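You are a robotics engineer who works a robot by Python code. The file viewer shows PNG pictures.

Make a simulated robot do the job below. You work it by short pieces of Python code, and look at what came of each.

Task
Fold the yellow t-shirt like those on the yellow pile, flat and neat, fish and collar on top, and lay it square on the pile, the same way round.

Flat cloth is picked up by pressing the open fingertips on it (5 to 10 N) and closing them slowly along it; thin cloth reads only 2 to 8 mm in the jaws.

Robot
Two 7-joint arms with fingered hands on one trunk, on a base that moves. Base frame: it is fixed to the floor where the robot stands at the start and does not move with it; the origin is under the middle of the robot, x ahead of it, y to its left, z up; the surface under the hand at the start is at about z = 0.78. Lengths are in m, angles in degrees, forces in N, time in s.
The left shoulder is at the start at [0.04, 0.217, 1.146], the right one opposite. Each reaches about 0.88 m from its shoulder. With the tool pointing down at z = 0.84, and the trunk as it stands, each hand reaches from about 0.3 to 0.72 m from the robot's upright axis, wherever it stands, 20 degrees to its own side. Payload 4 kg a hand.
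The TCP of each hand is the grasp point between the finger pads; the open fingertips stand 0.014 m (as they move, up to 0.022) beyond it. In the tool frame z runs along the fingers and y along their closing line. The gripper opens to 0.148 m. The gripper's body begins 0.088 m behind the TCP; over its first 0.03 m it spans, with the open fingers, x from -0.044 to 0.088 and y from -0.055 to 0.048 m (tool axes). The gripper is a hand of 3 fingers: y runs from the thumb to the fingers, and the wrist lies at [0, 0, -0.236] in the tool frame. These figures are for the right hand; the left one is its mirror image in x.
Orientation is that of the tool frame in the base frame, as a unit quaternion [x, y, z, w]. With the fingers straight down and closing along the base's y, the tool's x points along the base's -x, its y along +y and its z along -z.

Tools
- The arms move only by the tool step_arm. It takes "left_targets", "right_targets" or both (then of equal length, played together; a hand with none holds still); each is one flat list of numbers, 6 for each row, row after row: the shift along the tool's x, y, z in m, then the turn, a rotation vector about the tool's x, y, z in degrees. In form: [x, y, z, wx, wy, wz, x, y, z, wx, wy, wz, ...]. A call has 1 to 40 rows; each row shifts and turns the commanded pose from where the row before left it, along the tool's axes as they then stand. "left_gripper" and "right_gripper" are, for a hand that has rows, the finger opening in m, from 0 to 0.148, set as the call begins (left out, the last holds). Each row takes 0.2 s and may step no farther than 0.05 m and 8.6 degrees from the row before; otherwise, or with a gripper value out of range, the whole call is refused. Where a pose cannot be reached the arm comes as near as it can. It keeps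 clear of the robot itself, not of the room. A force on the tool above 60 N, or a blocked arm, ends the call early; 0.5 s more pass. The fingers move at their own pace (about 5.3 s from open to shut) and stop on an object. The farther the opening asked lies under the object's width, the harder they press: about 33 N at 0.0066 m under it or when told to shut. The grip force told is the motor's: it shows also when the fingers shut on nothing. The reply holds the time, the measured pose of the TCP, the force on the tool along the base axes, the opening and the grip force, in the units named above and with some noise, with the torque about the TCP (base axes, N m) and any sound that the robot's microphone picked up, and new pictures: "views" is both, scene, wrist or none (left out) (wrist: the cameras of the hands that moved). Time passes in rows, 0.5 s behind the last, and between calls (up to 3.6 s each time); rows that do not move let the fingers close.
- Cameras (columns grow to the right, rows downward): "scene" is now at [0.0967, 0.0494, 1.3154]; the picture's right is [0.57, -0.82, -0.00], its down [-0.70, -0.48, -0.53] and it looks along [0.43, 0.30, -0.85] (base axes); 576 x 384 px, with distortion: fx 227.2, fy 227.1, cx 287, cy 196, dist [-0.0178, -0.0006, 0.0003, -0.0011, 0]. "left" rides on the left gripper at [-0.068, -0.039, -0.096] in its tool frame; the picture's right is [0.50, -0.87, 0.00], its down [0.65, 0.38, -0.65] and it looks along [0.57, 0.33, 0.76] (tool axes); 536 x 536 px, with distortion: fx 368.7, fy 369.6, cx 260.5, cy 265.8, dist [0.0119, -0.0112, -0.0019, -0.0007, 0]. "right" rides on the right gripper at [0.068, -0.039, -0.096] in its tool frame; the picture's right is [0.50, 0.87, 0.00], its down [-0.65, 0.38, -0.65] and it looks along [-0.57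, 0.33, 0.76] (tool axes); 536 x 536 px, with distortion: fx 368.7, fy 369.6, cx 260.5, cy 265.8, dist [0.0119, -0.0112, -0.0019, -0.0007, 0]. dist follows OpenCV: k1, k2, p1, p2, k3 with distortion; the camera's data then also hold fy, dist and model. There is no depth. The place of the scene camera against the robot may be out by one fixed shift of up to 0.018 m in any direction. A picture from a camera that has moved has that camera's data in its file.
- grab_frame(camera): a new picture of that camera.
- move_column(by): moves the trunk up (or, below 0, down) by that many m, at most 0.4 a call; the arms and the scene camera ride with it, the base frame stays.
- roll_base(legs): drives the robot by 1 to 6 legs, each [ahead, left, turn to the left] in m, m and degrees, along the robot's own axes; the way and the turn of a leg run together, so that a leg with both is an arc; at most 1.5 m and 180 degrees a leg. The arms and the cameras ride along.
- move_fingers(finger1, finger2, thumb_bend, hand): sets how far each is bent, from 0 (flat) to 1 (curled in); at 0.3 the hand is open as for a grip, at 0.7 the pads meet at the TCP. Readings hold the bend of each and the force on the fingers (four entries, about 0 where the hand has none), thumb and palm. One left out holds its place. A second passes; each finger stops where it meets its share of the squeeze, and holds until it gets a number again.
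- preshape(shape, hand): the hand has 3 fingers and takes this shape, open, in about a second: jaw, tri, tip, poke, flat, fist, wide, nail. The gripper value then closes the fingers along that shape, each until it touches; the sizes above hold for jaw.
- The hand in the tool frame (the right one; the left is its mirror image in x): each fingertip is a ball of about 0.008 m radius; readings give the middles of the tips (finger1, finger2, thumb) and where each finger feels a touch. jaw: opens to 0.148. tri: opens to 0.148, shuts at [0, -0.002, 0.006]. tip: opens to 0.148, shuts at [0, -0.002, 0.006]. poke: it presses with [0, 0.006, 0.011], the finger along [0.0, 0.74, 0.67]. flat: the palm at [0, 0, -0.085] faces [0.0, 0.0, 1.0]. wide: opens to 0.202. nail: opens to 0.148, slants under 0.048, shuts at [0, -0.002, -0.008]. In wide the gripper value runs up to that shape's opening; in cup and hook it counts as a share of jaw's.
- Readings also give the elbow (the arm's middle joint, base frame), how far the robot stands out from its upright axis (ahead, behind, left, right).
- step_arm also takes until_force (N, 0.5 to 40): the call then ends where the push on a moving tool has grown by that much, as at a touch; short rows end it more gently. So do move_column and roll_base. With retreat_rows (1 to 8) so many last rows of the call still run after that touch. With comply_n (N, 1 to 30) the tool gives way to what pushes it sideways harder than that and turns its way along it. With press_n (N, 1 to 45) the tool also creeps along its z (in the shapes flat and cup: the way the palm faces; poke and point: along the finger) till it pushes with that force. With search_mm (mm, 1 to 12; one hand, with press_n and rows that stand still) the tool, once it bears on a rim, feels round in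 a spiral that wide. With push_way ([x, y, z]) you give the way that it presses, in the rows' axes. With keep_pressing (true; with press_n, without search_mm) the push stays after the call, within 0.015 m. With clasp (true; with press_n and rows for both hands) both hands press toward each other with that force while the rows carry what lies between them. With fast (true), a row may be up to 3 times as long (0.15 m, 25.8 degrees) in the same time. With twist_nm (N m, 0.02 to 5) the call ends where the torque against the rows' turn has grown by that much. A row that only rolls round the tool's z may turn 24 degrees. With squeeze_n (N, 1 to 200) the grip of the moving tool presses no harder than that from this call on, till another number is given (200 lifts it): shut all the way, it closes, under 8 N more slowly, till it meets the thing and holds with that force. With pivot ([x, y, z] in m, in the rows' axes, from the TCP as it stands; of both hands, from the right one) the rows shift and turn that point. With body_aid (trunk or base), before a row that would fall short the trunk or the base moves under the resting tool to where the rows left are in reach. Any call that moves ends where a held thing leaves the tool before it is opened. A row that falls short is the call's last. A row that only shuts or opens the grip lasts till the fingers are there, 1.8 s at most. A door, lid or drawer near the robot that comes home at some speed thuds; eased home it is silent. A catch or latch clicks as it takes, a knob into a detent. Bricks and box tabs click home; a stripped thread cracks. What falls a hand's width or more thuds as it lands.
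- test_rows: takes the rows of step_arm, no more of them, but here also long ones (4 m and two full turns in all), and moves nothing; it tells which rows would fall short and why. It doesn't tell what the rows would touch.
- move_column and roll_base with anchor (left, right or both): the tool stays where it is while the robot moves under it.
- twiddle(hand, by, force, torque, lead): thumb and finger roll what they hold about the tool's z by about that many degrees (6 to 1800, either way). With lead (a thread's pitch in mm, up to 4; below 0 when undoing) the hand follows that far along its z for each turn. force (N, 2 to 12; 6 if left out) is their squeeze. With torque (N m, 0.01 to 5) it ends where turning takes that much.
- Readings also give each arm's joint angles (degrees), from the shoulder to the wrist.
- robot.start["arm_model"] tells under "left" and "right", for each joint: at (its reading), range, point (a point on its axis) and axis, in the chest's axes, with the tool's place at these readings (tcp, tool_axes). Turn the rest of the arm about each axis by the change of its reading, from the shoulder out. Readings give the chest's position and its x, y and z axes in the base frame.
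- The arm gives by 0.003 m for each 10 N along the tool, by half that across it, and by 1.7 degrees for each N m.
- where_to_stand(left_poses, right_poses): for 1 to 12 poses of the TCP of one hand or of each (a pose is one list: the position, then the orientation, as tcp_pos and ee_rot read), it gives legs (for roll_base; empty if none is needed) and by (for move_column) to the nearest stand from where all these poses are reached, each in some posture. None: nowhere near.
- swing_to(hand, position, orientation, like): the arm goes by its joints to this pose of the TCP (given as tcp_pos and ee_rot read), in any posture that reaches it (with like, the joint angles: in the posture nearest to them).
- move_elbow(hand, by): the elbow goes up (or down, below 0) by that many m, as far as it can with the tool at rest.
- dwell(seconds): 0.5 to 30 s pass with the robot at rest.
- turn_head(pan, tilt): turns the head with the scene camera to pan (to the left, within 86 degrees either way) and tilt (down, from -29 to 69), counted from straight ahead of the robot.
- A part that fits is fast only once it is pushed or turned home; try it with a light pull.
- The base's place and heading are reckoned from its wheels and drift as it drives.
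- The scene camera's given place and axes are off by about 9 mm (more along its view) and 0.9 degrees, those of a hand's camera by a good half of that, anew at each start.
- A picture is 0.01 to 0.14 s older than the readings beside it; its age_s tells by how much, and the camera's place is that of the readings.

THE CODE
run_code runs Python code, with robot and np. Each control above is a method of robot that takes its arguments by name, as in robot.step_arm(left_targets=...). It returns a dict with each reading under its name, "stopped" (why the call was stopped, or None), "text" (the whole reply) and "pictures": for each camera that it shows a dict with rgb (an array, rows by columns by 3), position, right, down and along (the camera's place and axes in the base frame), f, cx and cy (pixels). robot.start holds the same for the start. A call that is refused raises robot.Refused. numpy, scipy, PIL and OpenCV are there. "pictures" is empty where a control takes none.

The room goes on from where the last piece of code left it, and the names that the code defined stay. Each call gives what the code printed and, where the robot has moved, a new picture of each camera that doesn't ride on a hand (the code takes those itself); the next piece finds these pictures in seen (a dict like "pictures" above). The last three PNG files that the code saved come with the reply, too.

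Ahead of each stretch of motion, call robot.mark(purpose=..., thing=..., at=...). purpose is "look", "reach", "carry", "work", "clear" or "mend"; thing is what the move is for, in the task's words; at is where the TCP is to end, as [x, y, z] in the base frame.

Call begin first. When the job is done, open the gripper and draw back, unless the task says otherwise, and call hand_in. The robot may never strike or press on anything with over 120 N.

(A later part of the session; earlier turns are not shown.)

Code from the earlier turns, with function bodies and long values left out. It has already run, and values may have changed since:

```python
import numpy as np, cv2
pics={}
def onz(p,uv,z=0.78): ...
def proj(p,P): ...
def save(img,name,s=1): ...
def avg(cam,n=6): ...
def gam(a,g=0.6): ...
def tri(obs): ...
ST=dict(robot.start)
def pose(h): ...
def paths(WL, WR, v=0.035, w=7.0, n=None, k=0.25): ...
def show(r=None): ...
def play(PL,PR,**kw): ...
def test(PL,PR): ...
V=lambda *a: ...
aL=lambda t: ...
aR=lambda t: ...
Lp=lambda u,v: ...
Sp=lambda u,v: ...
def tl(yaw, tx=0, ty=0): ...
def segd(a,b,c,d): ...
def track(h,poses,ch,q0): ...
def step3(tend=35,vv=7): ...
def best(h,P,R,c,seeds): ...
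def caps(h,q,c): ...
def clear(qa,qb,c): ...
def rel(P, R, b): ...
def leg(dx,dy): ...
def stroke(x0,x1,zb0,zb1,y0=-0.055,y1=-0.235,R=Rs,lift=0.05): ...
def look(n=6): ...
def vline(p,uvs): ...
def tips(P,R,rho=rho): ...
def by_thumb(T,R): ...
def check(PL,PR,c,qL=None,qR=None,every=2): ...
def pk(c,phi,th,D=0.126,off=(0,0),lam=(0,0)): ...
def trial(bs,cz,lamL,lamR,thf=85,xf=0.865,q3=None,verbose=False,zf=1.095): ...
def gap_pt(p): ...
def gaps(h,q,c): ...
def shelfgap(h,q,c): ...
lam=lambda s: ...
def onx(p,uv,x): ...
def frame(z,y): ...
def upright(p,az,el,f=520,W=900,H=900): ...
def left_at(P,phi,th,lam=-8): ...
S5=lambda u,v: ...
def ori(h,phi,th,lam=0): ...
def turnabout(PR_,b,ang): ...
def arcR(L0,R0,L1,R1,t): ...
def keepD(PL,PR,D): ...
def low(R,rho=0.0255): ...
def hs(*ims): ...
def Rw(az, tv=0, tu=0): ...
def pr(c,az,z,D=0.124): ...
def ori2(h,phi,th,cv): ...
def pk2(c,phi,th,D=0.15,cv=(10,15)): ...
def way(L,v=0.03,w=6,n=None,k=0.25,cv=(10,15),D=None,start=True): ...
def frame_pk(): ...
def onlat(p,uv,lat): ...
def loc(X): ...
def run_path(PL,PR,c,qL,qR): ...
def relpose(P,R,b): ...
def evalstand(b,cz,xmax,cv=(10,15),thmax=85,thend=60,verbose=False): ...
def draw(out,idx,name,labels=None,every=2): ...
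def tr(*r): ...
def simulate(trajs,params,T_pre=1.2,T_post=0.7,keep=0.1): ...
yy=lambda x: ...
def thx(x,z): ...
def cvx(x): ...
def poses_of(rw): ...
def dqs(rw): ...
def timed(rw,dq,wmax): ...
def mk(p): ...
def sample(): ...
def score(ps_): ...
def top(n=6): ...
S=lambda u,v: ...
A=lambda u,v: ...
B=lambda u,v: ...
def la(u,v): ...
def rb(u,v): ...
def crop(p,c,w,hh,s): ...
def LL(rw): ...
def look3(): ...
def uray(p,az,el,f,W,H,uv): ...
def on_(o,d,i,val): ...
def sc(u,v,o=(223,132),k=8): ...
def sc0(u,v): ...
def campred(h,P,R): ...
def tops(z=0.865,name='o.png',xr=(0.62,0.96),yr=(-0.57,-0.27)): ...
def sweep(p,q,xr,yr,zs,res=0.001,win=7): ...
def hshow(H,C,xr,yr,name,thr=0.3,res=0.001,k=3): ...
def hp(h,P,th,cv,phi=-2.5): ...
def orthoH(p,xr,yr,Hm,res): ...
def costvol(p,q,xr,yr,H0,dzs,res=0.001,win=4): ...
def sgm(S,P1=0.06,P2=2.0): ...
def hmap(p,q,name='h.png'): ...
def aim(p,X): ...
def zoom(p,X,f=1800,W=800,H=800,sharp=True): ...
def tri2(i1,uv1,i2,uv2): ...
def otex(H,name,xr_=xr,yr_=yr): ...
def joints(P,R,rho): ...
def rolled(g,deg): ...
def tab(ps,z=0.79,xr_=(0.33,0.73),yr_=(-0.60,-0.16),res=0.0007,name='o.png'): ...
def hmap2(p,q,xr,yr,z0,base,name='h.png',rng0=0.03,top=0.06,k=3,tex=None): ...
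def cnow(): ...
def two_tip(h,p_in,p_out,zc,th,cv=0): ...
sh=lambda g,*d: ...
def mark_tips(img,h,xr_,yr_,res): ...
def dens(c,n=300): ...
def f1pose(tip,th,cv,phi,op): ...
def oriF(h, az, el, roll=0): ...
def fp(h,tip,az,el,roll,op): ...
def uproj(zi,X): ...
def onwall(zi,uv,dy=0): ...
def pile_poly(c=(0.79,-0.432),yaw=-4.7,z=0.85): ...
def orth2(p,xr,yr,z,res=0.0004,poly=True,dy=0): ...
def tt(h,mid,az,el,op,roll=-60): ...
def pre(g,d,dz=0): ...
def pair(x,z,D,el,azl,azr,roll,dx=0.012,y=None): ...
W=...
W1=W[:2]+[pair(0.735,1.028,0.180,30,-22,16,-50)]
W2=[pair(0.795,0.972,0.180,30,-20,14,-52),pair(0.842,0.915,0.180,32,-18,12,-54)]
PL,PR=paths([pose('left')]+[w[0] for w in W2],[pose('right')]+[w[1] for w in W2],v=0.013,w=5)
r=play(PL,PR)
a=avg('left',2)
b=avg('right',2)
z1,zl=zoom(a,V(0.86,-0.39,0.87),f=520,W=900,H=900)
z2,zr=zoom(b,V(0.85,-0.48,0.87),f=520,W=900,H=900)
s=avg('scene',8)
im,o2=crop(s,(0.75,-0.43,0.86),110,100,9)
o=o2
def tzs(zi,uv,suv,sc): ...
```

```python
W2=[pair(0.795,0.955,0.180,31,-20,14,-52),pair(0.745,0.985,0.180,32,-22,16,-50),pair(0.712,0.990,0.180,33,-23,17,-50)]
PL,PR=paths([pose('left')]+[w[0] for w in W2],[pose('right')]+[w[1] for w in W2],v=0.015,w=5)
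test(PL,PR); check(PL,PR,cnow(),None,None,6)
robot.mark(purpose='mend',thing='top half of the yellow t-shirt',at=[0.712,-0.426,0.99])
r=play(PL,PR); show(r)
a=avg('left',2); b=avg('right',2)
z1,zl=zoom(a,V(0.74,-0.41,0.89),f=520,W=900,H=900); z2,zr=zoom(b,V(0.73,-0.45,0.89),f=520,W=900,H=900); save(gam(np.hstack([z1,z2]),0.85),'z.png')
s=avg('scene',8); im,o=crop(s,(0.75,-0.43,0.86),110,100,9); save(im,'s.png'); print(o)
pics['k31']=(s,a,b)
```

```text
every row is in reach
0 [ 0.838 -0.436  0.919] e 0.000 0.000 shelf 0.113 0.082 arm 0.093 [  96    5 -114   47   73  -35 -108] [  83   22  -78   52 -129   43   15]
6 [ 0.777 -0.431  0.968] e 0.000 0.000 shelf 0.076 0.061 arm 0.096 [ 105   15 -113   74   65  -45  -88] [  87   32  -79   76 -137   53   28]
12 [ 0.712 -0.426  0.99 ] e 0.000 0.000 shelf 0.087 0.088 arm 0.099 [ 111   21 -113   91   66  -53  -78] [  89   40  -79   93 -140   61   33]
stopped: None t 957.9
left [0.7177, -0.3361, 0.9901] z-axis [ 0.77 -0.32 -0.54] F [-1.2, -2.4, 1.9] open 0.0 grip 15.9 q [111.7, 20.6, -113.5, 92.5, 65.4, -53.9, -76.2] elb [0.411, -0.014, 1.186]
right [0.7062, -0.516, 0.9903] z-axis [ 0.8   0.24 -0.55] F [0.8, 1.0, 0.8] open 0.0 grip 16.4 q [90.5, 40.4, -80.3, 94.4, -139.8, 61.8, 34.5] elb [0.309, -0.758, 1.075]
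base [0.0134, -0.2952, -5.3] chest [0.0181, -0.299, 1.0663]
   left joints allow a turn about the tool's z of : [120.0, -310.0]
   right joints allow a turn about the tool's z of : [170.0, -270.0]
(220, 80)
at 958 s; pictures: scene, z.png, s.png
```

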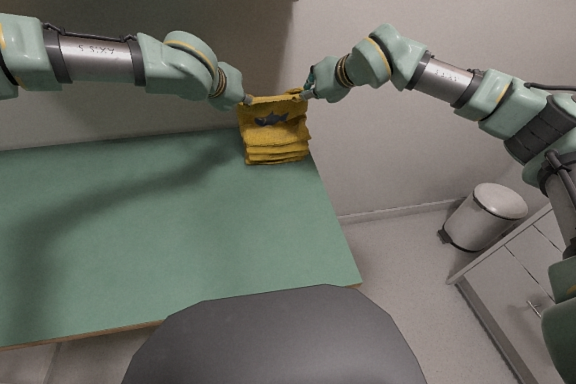

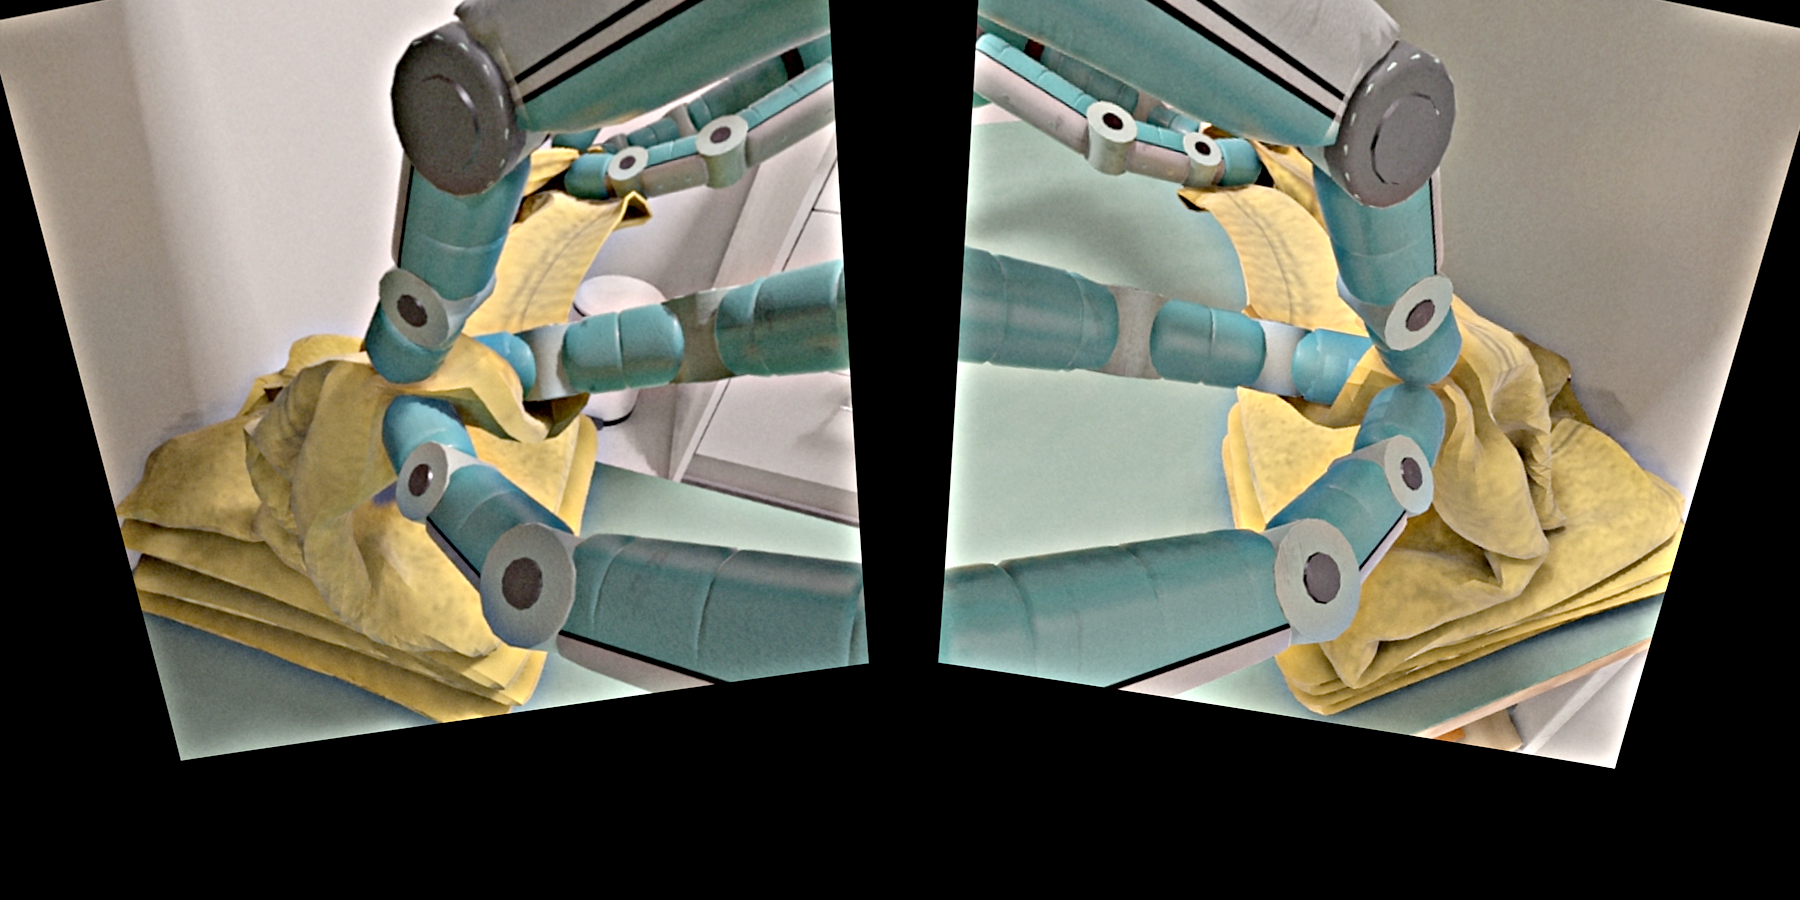

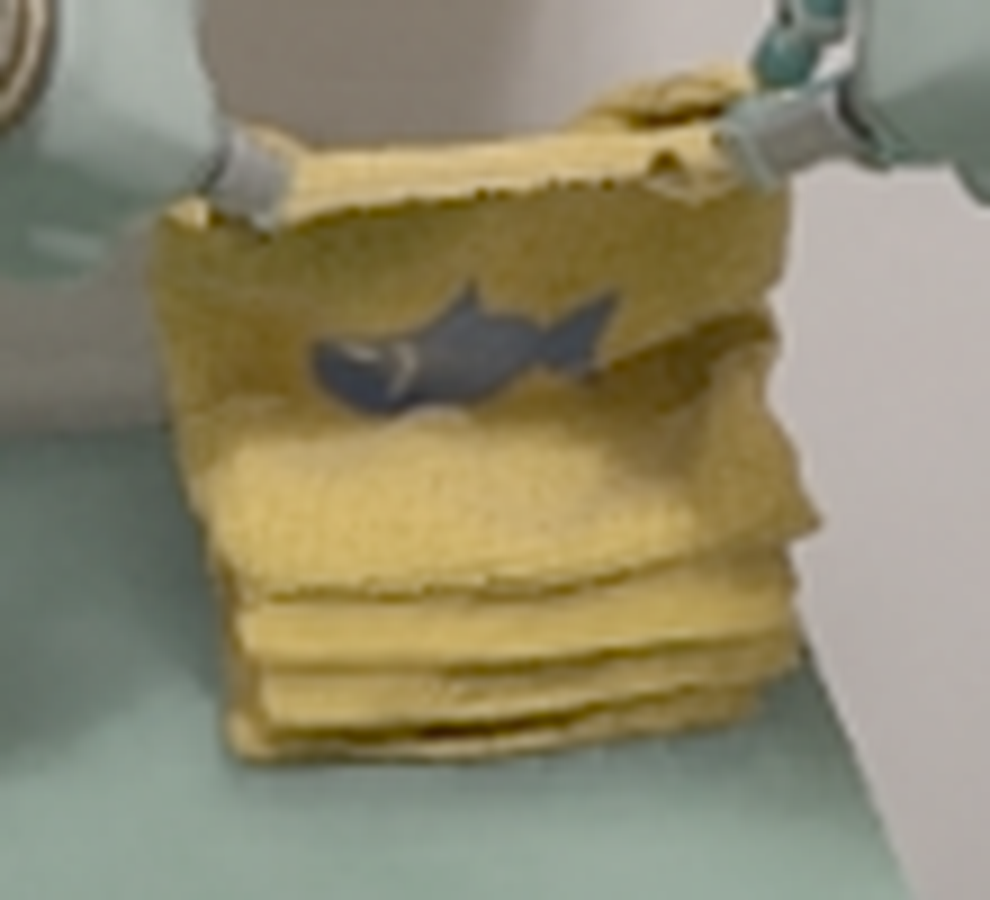

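```python
import inspect
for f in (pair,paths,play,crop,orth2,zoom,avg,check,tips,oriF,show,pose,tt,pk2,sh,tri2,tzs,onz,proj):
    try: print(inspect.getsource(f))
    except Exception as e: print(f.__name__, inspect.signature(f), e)
s=avg('scene',4); l=avg('left',3); r=avg('right',3)
im,o=crop(s,np.array([0.78,-0.43,0.88]),150,110,6)
print(type(im),o)
```

```text
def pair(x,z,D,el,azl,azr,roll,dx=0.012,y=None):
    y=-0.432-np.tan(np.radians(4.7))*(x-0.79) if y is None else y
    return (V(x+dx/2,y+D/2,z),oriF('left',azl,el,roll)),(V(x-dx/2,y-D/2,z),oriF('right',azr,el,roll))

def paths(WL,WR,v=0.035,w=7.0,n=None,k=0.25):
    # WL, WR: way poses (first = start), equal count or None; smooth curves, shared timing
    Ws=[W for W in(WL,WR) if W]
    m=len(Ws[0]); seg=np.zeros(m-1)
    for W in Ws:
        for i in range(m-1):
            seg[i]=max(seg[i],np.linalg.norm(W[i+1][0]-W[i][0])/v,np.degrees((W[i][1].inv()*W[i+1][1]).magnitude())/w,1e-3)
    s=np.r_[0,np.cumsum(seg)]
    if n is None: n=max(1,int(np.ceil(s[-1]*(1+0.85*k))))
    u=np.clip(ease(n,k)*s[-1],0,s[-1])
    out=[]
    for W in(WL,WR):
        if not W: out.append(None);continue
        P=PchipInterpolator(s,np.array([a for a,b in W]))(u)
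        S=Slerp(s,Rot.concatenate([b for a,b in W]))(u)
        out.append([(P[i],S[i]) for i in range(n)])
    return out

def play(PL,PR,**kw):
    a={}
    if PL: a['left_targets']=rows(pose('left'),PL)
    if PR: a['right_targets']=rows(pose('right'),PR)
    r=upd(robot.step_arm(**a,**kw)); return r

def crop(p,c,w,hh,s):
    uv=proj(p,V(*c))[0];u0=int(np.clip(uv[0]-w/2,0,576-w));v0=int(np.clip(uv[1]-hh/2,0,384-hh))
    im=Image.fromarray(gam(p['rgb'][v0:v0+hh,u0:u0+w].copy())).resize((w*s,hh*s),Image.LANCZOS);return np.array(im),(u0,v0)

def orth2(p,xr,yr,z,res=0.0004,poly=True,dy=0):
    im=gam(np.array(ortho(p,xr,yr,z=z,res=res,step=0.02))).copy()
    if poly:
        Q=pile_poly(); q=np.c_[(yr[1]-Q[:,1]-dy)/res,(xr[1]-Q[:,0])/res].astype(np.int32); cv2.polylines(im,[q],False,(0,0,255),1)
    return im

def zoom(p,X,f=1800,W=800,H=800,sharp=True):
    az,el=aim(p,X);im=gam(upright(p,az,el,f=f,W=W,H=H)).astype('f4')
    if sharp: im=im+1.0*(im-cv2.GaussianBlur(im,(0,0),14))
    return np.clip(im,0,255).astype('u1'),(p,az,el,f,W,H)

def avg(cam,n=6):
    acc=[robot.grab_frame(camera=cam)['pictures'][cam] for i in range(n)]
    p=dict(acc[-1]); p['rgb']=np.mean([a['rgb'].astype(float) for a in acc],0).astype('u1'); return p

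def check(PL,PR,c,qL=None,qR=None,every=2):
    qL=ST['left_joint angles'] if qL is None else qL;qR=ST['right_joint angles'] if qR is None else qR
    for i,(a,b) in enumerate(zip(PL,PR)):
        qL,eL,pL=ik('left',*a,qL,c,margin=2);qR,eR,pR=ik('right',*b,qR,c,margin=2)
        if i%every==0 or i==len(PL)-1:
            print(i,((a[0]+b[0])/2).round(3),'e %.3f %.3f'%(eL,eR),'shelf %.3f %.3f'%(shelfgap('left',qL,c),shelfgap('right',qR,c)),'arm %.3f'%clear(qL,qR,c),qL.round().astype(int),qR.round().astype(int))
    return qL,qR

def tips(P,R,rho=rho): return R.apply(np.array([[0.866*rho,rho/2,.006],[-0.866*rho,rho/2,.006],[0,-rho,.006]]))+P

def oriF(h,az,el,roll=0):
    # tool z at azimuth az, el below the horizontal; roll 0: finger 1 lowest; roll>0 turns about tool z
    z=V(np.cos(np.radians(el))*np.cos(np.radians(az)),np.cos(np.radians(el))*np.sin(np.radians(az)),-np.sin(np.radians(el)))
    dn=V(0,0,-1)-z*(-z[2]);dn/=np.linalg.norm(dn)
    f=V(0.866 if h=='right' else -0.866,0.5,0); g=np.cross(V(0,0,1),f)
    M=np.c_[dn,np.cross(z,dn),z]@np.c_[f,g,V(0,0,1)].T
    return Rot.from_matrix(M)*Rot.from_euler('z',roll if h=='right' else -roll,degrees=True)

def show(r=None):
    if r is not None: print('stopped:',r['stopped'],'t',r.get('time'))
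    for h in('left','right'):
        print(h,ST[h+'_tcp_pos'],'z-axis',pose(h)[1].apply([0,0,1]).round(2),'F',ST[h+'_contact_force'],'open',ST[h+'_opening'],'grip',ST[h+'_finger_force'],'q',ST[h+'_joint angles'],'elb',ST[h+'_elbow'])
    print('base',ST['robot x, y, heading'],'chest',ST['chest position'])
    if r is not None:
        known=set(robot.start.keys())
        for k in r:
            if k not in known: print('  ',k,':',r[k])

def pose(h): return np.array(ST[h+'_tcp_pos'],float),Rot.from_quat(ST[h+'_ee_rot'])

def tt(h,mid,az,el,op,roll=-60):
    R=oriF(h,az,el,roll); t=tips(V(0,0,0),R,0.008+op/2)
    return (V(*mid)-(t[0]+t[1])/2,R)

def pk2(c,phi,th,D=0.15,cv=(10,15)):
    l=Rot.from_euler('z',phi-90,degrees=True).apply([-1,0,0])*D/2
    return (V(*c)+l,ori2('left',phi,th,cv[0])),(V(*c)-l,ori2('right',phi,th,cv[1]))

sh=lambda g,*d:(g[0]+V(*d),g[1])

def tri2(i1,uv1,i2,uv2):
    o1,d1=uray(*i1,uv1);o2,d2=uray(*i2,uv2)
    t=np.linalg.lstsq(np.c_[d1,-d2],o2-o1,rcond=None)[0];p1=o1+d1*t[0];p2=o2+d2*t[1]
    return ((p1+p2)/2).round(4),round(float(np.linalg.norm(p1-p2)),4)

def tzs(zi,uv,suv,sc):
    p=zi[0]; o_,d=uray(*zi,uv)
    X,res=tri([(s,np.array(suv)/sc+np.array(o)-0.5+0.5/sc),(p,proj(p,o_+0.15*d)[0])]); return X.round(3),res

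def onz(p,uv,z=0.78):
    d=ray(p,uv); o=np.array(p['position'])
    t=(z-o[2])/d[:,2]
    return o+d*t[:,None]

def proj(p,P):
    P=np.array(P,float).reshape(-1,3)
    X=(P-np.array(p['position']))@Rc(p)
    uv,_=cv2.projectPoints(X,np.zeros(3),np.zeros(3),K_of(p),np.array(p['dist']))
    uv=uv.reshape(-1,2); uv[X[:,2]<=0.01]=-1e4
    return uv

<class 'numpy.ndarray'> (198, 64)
at 958 s; pictures: none, as the robot has not moved
```

```python
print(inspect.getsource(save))
im,o=crop(s,np.array([0.76,-0.43,0.89]),170,125,6)
save(im,'s1')
save(gam(l['rgb']),'l1'); save(gam(r['rgb']),'r1')
show()
```

```text
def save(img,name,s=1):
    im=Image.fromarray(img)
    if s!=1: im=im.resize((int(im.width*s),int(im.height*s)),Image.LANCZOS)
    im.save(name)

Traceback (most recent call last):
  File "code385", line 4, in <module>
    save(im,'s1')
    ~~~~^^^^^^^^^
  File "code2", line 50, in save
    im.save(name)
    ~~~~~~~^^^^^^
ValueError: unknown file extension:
at 958 s; pictures: none, as the robot has not moved
```

```python
save(im,'s1.png')
save(gam(l['rgb']),'l1.png',1.6); save(gam(r['rgb']),'r1.png',1.6)
show()
```

```text
left [0.7177, -0.3361, 0.9901] z-axis [ 0.77 -0.32 -0.54] F [-1.2, -2.4, 1.9] open 0.0 grip 15.9 q [111.7, 20.6, -113.5, 92.5, 65.4, -53.9, -76.2] elb [0.411, -0.014, 1.186]
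right [0.7062, -0.516, 0.9903] z-axis [ 0.8   0.24 -0.55] F [0.8, 1.0, 0.8] open 0.0 grip 16.4 q [90.5, 40.4, -80.3, 94.4, -139.8, 61.8, 34.5] elb [0.309, -0.758, 1.075]
base [0.0134, -0.2952, -5.3] chest [0.0181, -0.299, 1.0663]
at 958 s; pictures: s1.png, l1.png, r1.png
```

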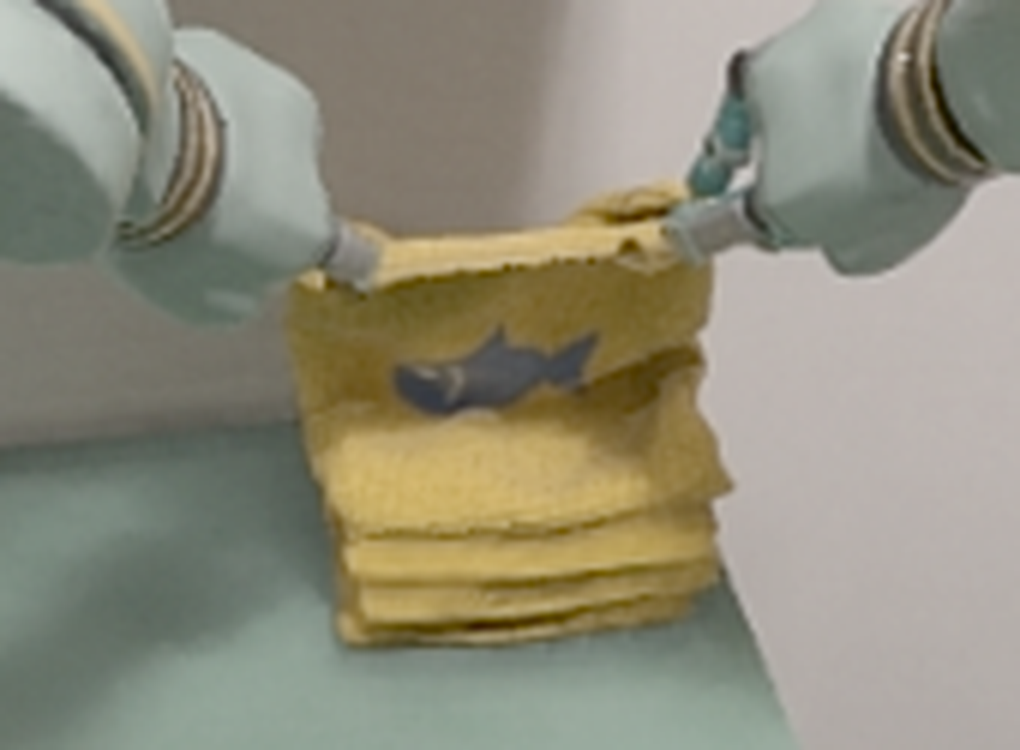

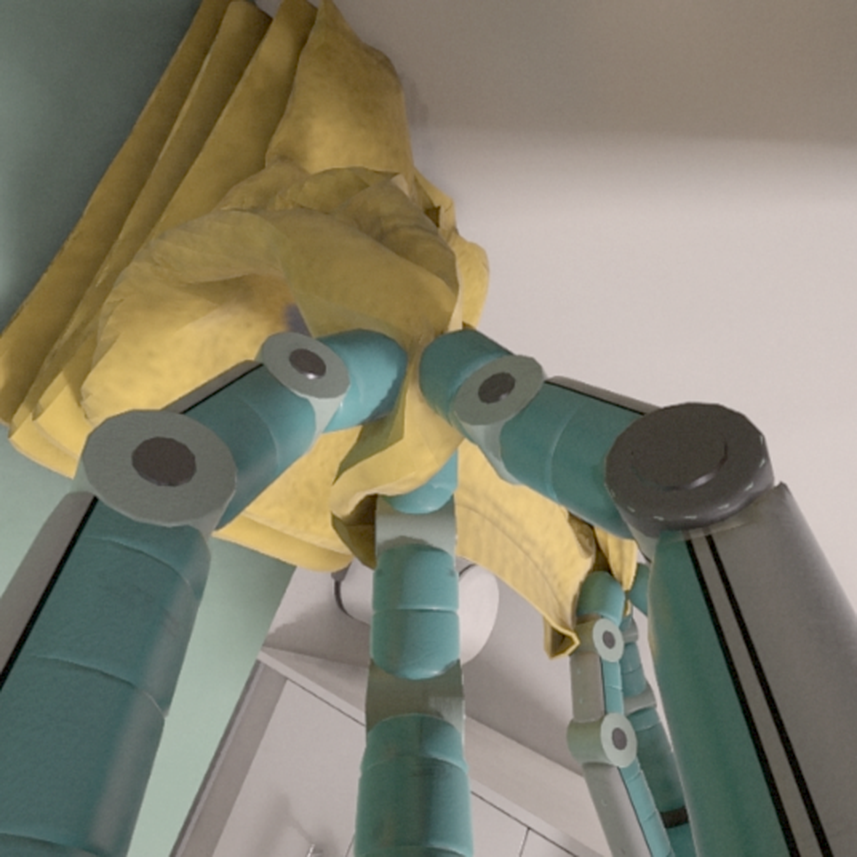

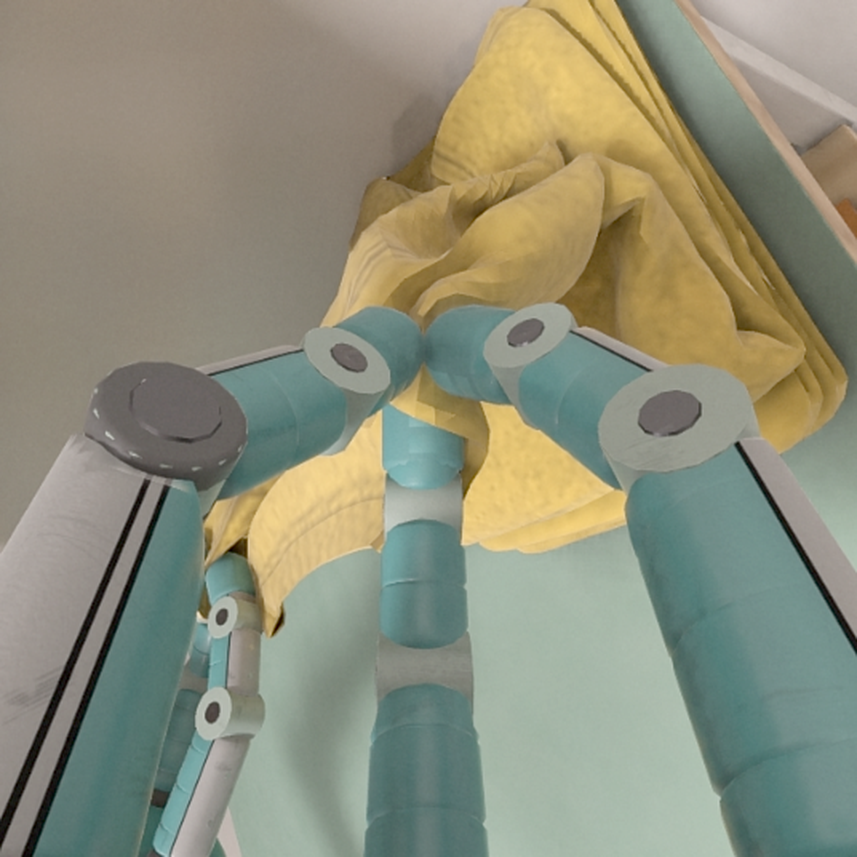

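```python
def suv(c,o=o,sc=6): return np.array(c)/sc+np.array(o)-0.5+0.5/sc
print('crease right edge',tri([(s,suv((700,358))),(r,np.array([615,215])/1.6)]))
print('fold right corner',tri([(s,suv((732,490))),(r,np.array([803,350])/1.6)]))
print('fish head',tri([(s,suv((395,375))),(l,np.array([295,312])/1.6)]))
print('fold left corner',tri([(s,suv((338,520))),(l,np.array([88,412])/1.6)]))
print('pile top left near',tri([(s,suv((350,575))),(l,np.array([75,470])/1.6)]))
for z in(0.84,0.85):
    print(z,onz(s,np.array([suv((350,535)),suv((440,535)),suv((530,533)),suv((620,520)),suv((720,495))]),z).round(3))
for z in(0.82,0.825):
    print(z,onz(s,np.array([suv((355,578)),suv((440,582)),suv((530,578)),suv((620,570)),suv((712,555))]),z).round(3))
print(onz(s,np.array([suv((345,645)),suv((440,645)),suv((530,640)),suv((620,630)),suv((690,615))]),0.783).round(3))
zl,zil=zoom(l,V(0.74,-0.36,0.87),f=900); zr,zir=zoom(r,V(0.74,-0.52,0.87),f=900)
save(zl,'zl.png');save(zr,'zr.png')
```

```text
crease right edge (array([ 0.75668262, -0.5273073 ,  0.89103654]), [array([0.1, 0.1]), array([-0.7,  0. ])])
fold right corner (array([ 0.69679892, -0.53223112,  0.84821491]), [array([0.9, 0.5]), array([-7.4,  0.3])])
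fish head (array([ 0.75820623, -0.36861889,  0.89934895]), [array([-0.4,  0.6]), array([3.9, 0.5])])
fold left corner (array([ 0.69788839, -0.33198936,  0.86454046]), [array([ 0.5, -0.4]), array([-4.1, -0.6])])
pile top left near (array([ 0.6773736 , -0.33781063,  0.85024187]), [array([ 2. , -1.6]), array([-15.6,  -1.3])])
0.84 [[ 0.718 -0.335  0.84 ]
 [ 0.707 -0.379  0.84 ]
 [ 0.699 -0.424  0.84 ]
 [ 0.699 -0.471  0.84 ]
 [ 0.709 -0.527  0.84 ]]
0.85 [[ 0.703 -0.335  0.85 ]
 [ 0.693 -0.378  0.85 ]
 [ 0.685 -0.421  0.85 ]
 [ 0.685 -0.467  0.85 ]
 [ 0.695 -0.522  0.85 ]]
0.82 [[ 0.709 -0.334  0.82 ]
 [ 0.695 -0.376  0.82 ]
 [ 0.688 -0.421  0.82 ]
 [ 0.684 -0.467  0.82 ]
 [ 0.686 -0.517  0.82 ]]
0.825 [[ 0.702 -0.334  0.825]
 [ 0.689 -0.375  0.825]
 [ 0.682 -0.42   0.825]
 [ 0.678 -0.466  0.825]
 [ 0.679 -0.515  0.825]]
[[ 0.702 -0.323  0.783]
 [ 0.691 -0.372  0.783]
 [ 0.684 -0.419  0.783]
 [ 0.681 -0.467  0.783]
 [ 0.684 -0.507  0.783]]
at 958 s; pictures: zl.png, zr.png
```

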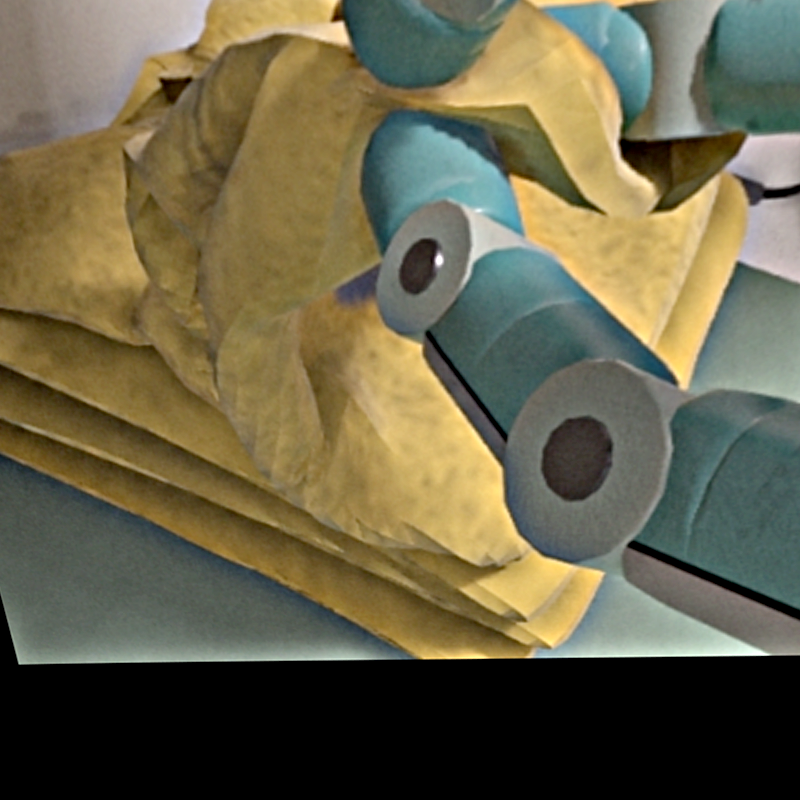

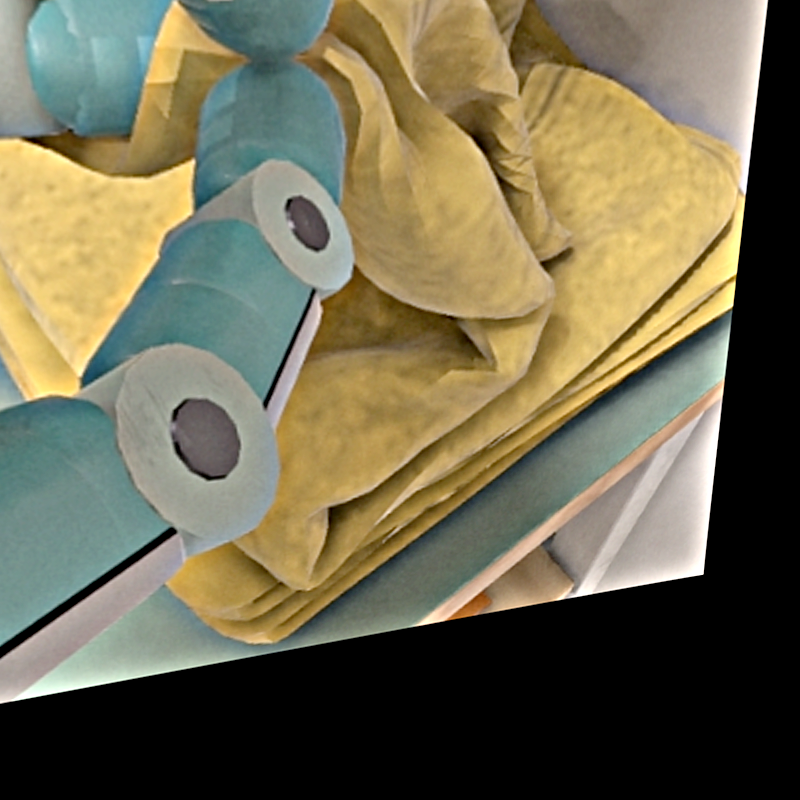

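```python
gL,gR=pair(0.680,1.017,0.182,35,-24,18,-50)
PL,PR=paths([pose('left'),gL],[pose('right'),gR],v=0.008,w=3)
check(PL,PR,cnow(),None,None,3)
robot.mark(purpose='work',thing='yellow t-shirt',at=list(map(float,gR[0])))
r_=play(PL,PR,squeeze_n=16); show(r_)
s=avg('scene',4); l=avg('left',3); r=avg('right',3)
im,o=crop(s,np.array([0.74,-0.43,0.90]),170,135,6)
save(im,'s1.png')
zl,zil=zoom(l,V(0.74,-0.36,0.88),f=800); zr,zir=zoom(r,V(0.74,-0.52,0.88),f=800)
save(zl,'zl.png');save(zr,'zr.png')
```

```text
0 [ 0.709 -0.426  0.992] e 0.000 0.000 shelf 0.087 0.088 arm 0.099 [ 112   20 -114   92   66  -53  -77] [  90   40  -80   93 -139   62   34]
3 [ 0.693 -0.424  1.006] e 0.000 0.000 shelf 0.087 0.086 arm 0.100 [ 114   21 -114   95   69  -54  -78] [  93   41  -81   97 -138   64   33]
6 [ 0.68  -0.423  1.017] e 0.000 0.000 shelf 0.089 0.081 arm 0.102 [ 116   22 -114   97   72  -55  -78] [  94   42  -81   99 -136   67   33]
stopped: None t 959.8
left [0.6861, -0.3319, 1.0167] z-axis [ 0.75 -0.34 -0.57] F [-1.1, -3.1, 1.5] open 0.0 grip 15.8 q [117.5, 22.3, -114.4, 98.2, 72.0, -54.9, -76.9] elb [0.396, -0.001, 1.217]
right [0.6747, -0.5142, 1.0167] z-axis [ 0.78  0.25 -0.57] F [0.0, 0.2, 0.4] open 0.0 grip 15.5 q [94.4, 43.0, -80.0, 99.8, -136.5, 67.2, 33.1] elb [0.297, -0.769, 1.094]
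base [0.0134, -0.2952, -5.3] chest [0.0177, -0.299, 1.0659]
   left joints allow a turn about the tool's z of : [110.0, -260.0]
   right joints allow a turn about the tool's z of : [170.0, -250.0]
at 960 s; pictures: scene, s1.png, zl.png, zr.png
```

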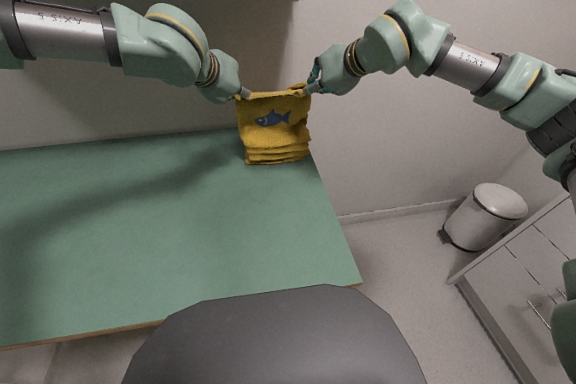

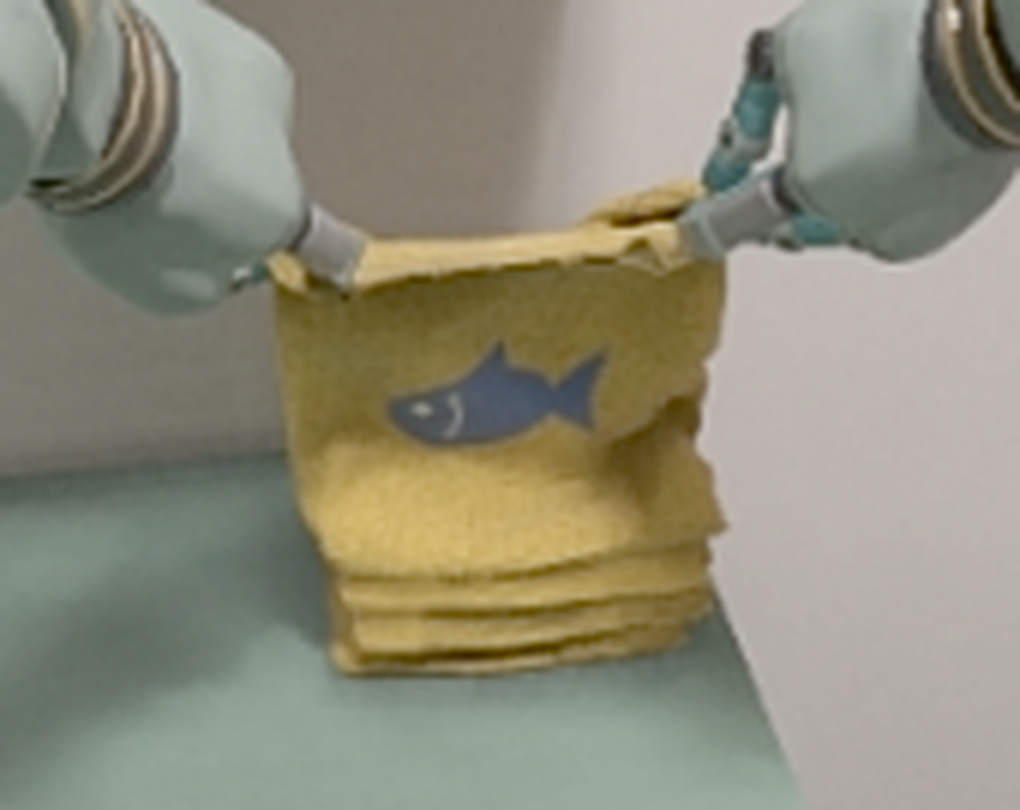

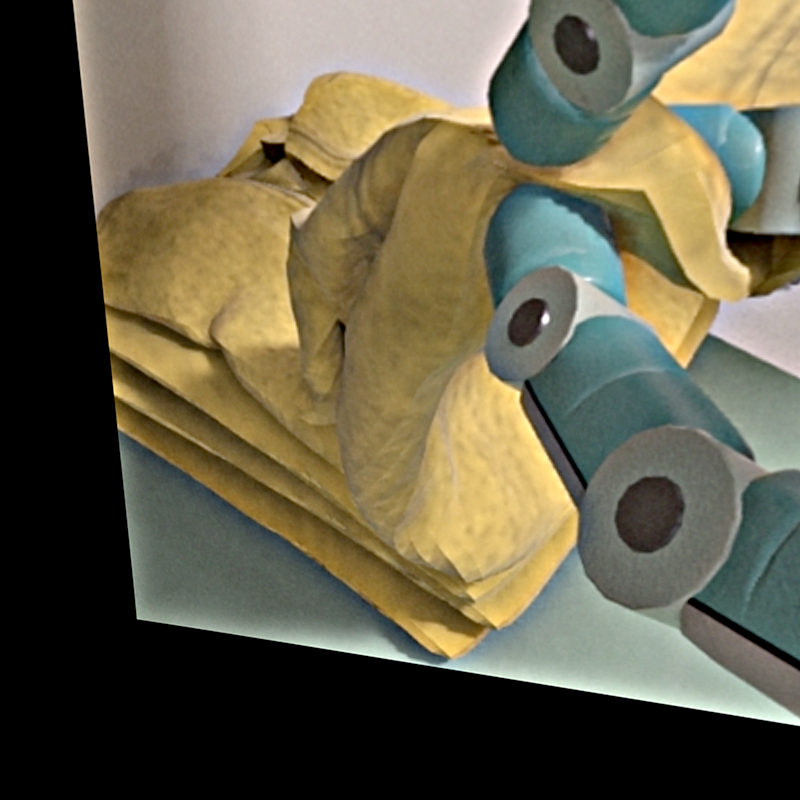

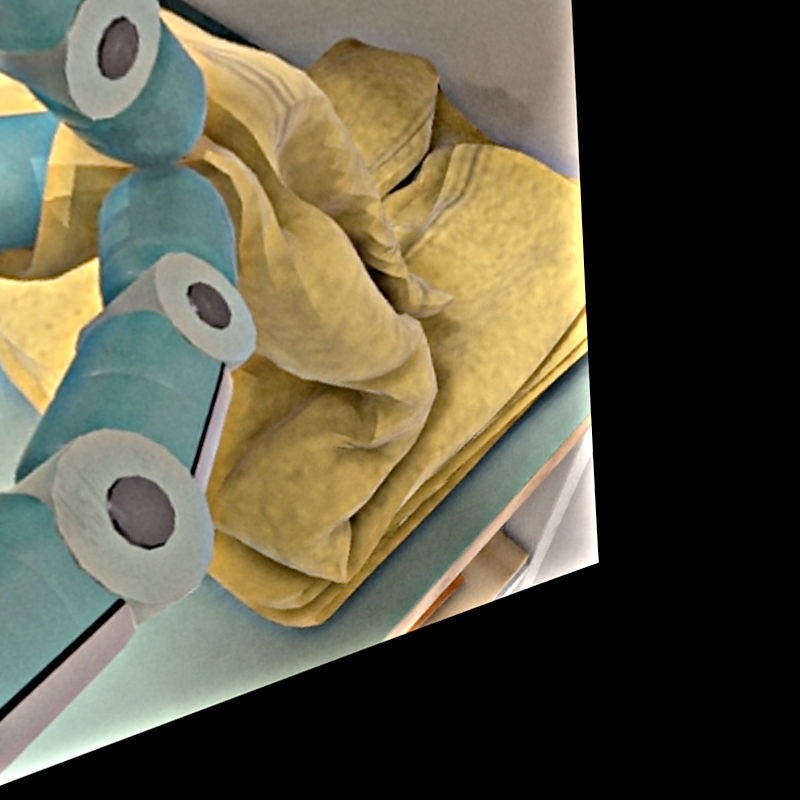

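```python
a=pair(0.671,1.024,0.183,35,-24,18,-50,dx=0.026)
b=pair(0.738,0.997,0.182,34,-22,16,-51,dx=0.022)
c=pair(0.785,0.952,0.182,33,-21,15,-52,dx=0.02)
P1L,P1R=paths([pose('left'),a[0]],[pose('right'),a[1]],v=0.008,w=3)
P2L,P2R=paths([a[0],b[0],c[0]],[a[1],b[1],c[1]],v=0.011,w=3)
PL=P1L+P2L;PR=P1R+P2R
check(PL,PR,cnow(),None,None,4)
robot.mark(purpose='work',thing='yellow t-shirt',at=list(map(float,c[1][0])))
r_=play(PL,PR,squeeze_n=16); show(r_)
s=avg('scene',4); l=avg('left',3); r=avg('right',3)
im,o=crop(s,np.array([0.76,-0.43,0.88]),150,115,7)
save(im,'s1.png')
zl,zil=zoom(l,V(0.77,-0.36,0.88),f=560); zr,zir=zoom(r,V(0.77,-0.52,0.88),f=560)
save(zl,'zl.png');save(zr,'zr.png')
```

```text
0 [ 0.678 -0.423  1.019] e 0.000 0.000 shelf 0.089 0.082 arm 0.103 [ 117   22 -115   97   73  -54  -78] [  94   43  -80  100 -136   67   33]
4 [ 0.68  -0.423  1.022] e 0.000 0.000 shelf 0.081 0.082 arm 0.104 [ 117   22 -115   95   73  -54  -80] [  95   43  -80  100 -137   68   33]
8 [ 0.717 -0.426  1.009] e 0.000 0.000 shelf 0.062 0.073 arm 0.101 [ 114   19 -115   87   73  -50  -85] [  93   39  -80   92 -136   64   30]
12 [ 0.751 -0.429  0.988] e 0.000 0.000 shelf 0.058 0.059 arm 0.100 [ 109   16 -115   78   72  -46  -90] [  90   35  -80   83 -136   59   28]
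16 [ 0.779 -0.431  0.96 ] e 0.000 0.000 shelf 0.074 0.062 arm 0.099 [ 105   13 -115   70   70  -42  -93] [  87   32  -80   75 -135   53   25]
18 [ 0.785 -0.432  0.952] e 0.000 0.000 shelf 0.080 0.065 arm 0.099 [ 104   13 -116   68   69  -41  -94] [  86   31  -80   73 -135   52   25]
stopped: None t 964.6
left [0.795, -0.3402, 0.9523] z-axis [ 0.78 -0.3  -0.55] F [-1.6, -2.3, 2.2] open 0.0 grip 15.6 q [104.2, 13.7, -114.6, 70.1, 68.2, -42.3, -93.1] elb [0.429, -0.058, 1.144]
right [0.7744, -0.5219, 0.9527] z-axis [ 0.81  0.22 -0.55] F [-0.2, 0.6, 0.8] open 0.0 grip 16.2 q [86.8, 32.3, -80.3, 75.4, -135.1, 52.5, 25.8] elb [0.34, -0.716, 1.054]
base [0.0134, -0.2952, -5.3] chest [0.0187, -0.299, 1.0664]
   left joints allow a turn about the tool's z of : [90.0, -330.0]
   right joints allow a turn about the tool's z of : [180.0, -250.0]
at 965 s; pictures: scene, s1.png, zl.png, zr.png
```

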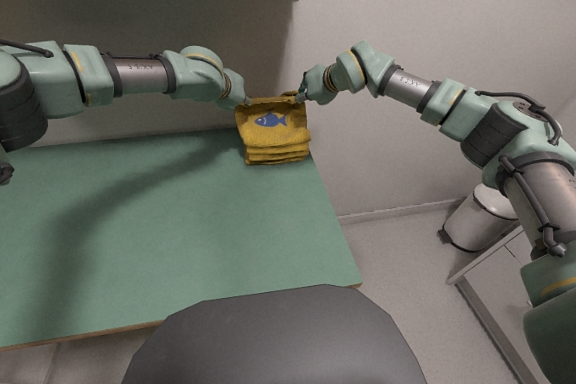

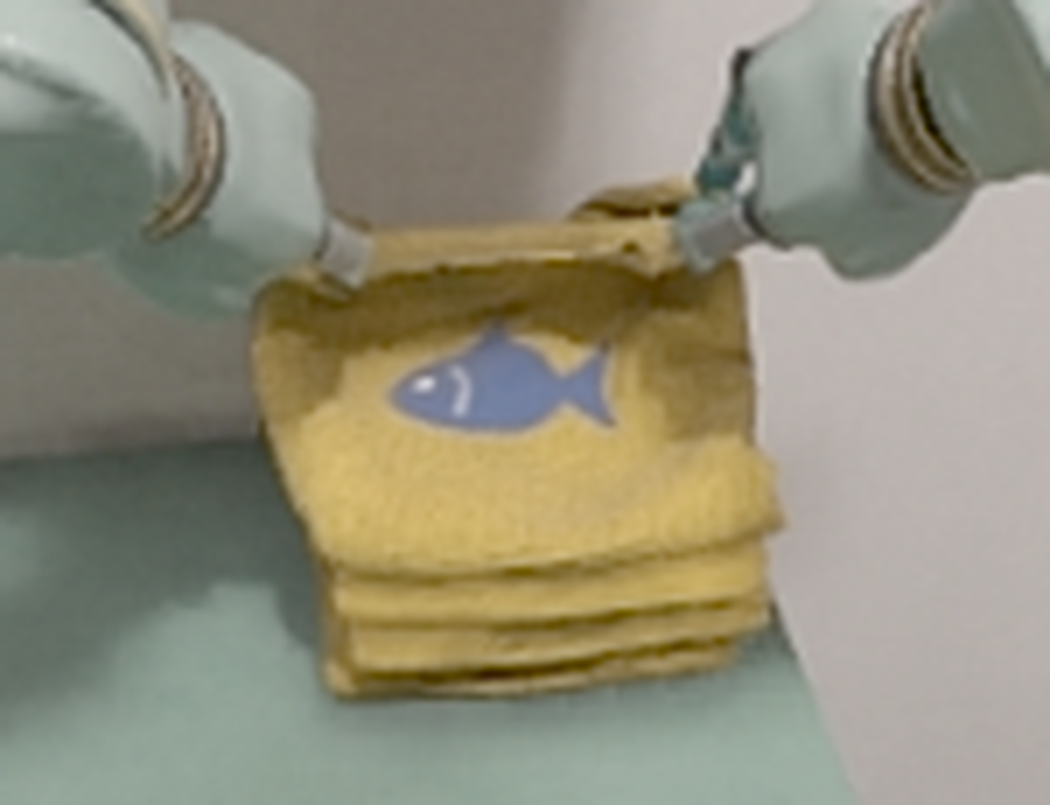

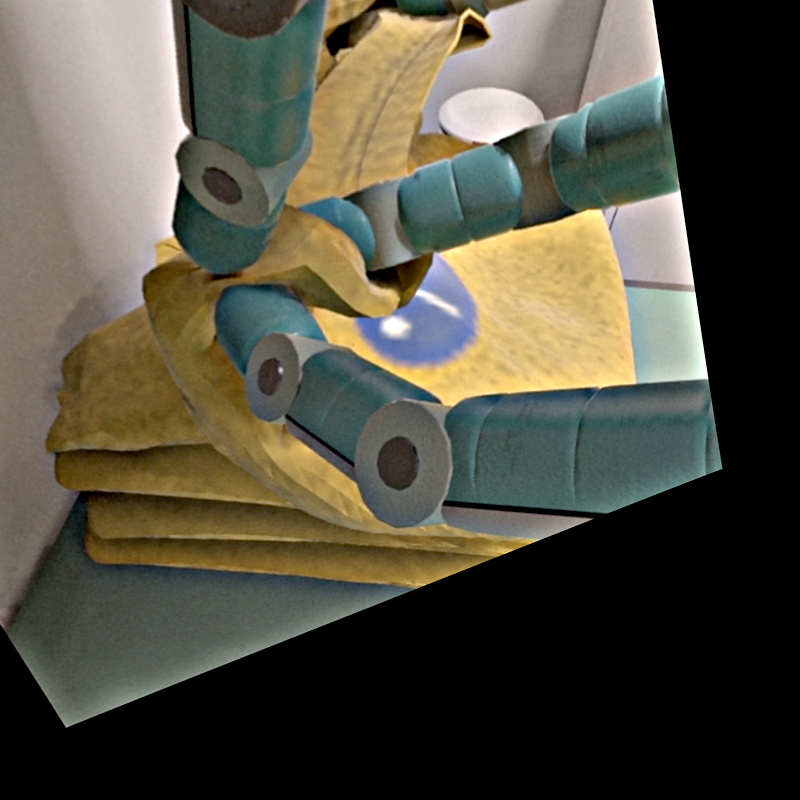

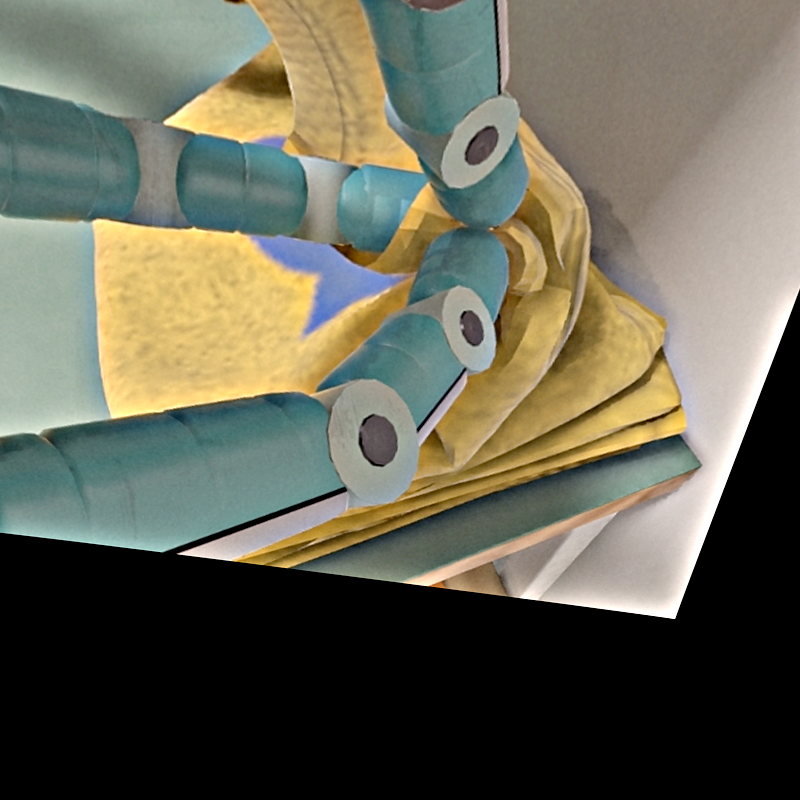

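```python
def suv(c,sc=7): return np.array(c)/sc+np.array(o)-0.5+0.5/sc
print('eye',tzs(zil,(396,327),(426,384),7))
print('tail low',tzs(zir,(303,334),(615,427),7))
print('fold',onz(s,np.array([suv((335,570)),suv((440,578)),suv((550,570)),suv((670,552)),suv((780,530))]),0.845).round(3))
print('pile',onz(s,np.array([suv((345,620)),suv((440,624)),suv((550,620)),suv((670,608)),suv((765,598))]),0.822).round(3))
print('pile',onz(s,np.array([suv((335,697)),suv((440,697)),suv((550,694)),suv((670,678)),suv((735,662))]),0.783).round(3))
```

```text
eye (array([ 0.774, -0.386,  0.889]), [array([-0.1,  0.2]), array([1.4, 0.1])])
tail low (array([ 0.754, -0.468,  0.867]), [array([0.5, 0.5]), array([-4.1, -0.4])])
fold [[ 0.71  -0.334  0.845]
 [ 0.694 -0.376  0.845]
 [ 0.689 -0.423  0.845]
 [ 0.69  -0.476  0.845]
 [ 0.695 -0.527  0.845]]
pile [[ 0.705 -0.334  0.822]
 [ 0.693 -0.374  0.822]
 [ 0.684 -0.421  0.822]
 [ 0.681 -0.474  0.822]
 [ 0.678 -0.517  0.822]]
pile [[ 0.701 -0.324  0.783]
 [ 0.691 -0.371  0.783]
 [ 0.681 -0.419  0.783]
 [ 0.68  -0.475  0.783]
 [ 0.684 -0.507  0.783]]
at 965 s; pictures: none, as the robot has not moved
```

```python
c=pair(0.828,0.920,0.182,32,-19,13,-53,dx=0.016)
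PL,PR=paths([pose('left'),c[0]],[pose('right'),c[1]],v=0.009,w=3)
check(PL,PR,cnow(),None,None,4)
robot.mark(purpose='work',thing='yellow t-shirt',at=list(map(float,c[1][0])))
r_=play(PL,PR,squeeze_n=16); show(r_)
s=avg('scene',4); l=avg('left',3); r=avg('right',3)
im,o=crop(s,np.array([0.76,-0.43,0.88]),150,115,7)
save(im,'s1.png')
zl,zil=zoom(l,V(0.82,-0.37,0.89),f=480); zr,zir=zoom(r,V(0.81,-0.50,0.89),f=480)
save(zl,'zl.png');save(zr,'zr.png')
```

```text
0 [ 0.788 -0.431  0.95 ] e 0.000 0.000 shelf 0.081 0.065 arm 0.099 [ 103   13 -115   67   69  -41  -95] [  86   31  -80   73 -134   51   24]
4 [ 0.813 -0.434  0.931] e 0.000 0.000 shelf 0.098 0.074 arm 0.097 [ 100    9 -115   58   70  -37 -100] [  84   27  -80   63 -132   47   21]
7 [ 0.828 -0.435  0.92 ] e 0.000 0.000 shelf 0.110 0.083 arm 0.096 [  97    7 -115   52   71  -35 -104] [  84   24  -79   57 -131   44   19]
stopped: None t 967.6
left [0.8355, -0.3442, 0.9194] z-axis [ 0.8  -0.27 -0.53] F [-1.7, -2.8, 1.7] open 0.0 grip 15.8 q [98.1, 7.8, -115.0, 54.8, 68.3, -36.8, -100.1] elb [0.436, -0.096, 1.106]
right [0.8211, -0.5264, 0.9196] z-axis [ 0.83  0.19 -0.53] F [-0.3, 1.1, 0.9] open 0.0 grip 15.6 q [83.6, 24.9, -79.0, 59.2, -132.0, 44.9, 20.3] elb [0.362, -0.675, 1.034]
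base [0.0134, -0.2952, -5.3] chest [0.0188, -0.299, 1.0664]
   left joints allow a turn about the tool's z of : [80.0, -340.0]
   right joints allow a turn about the tool's z of : [180.0, -220.0]
at 968 s; pictures: scene, s1.png, zl.png, zr.png
```

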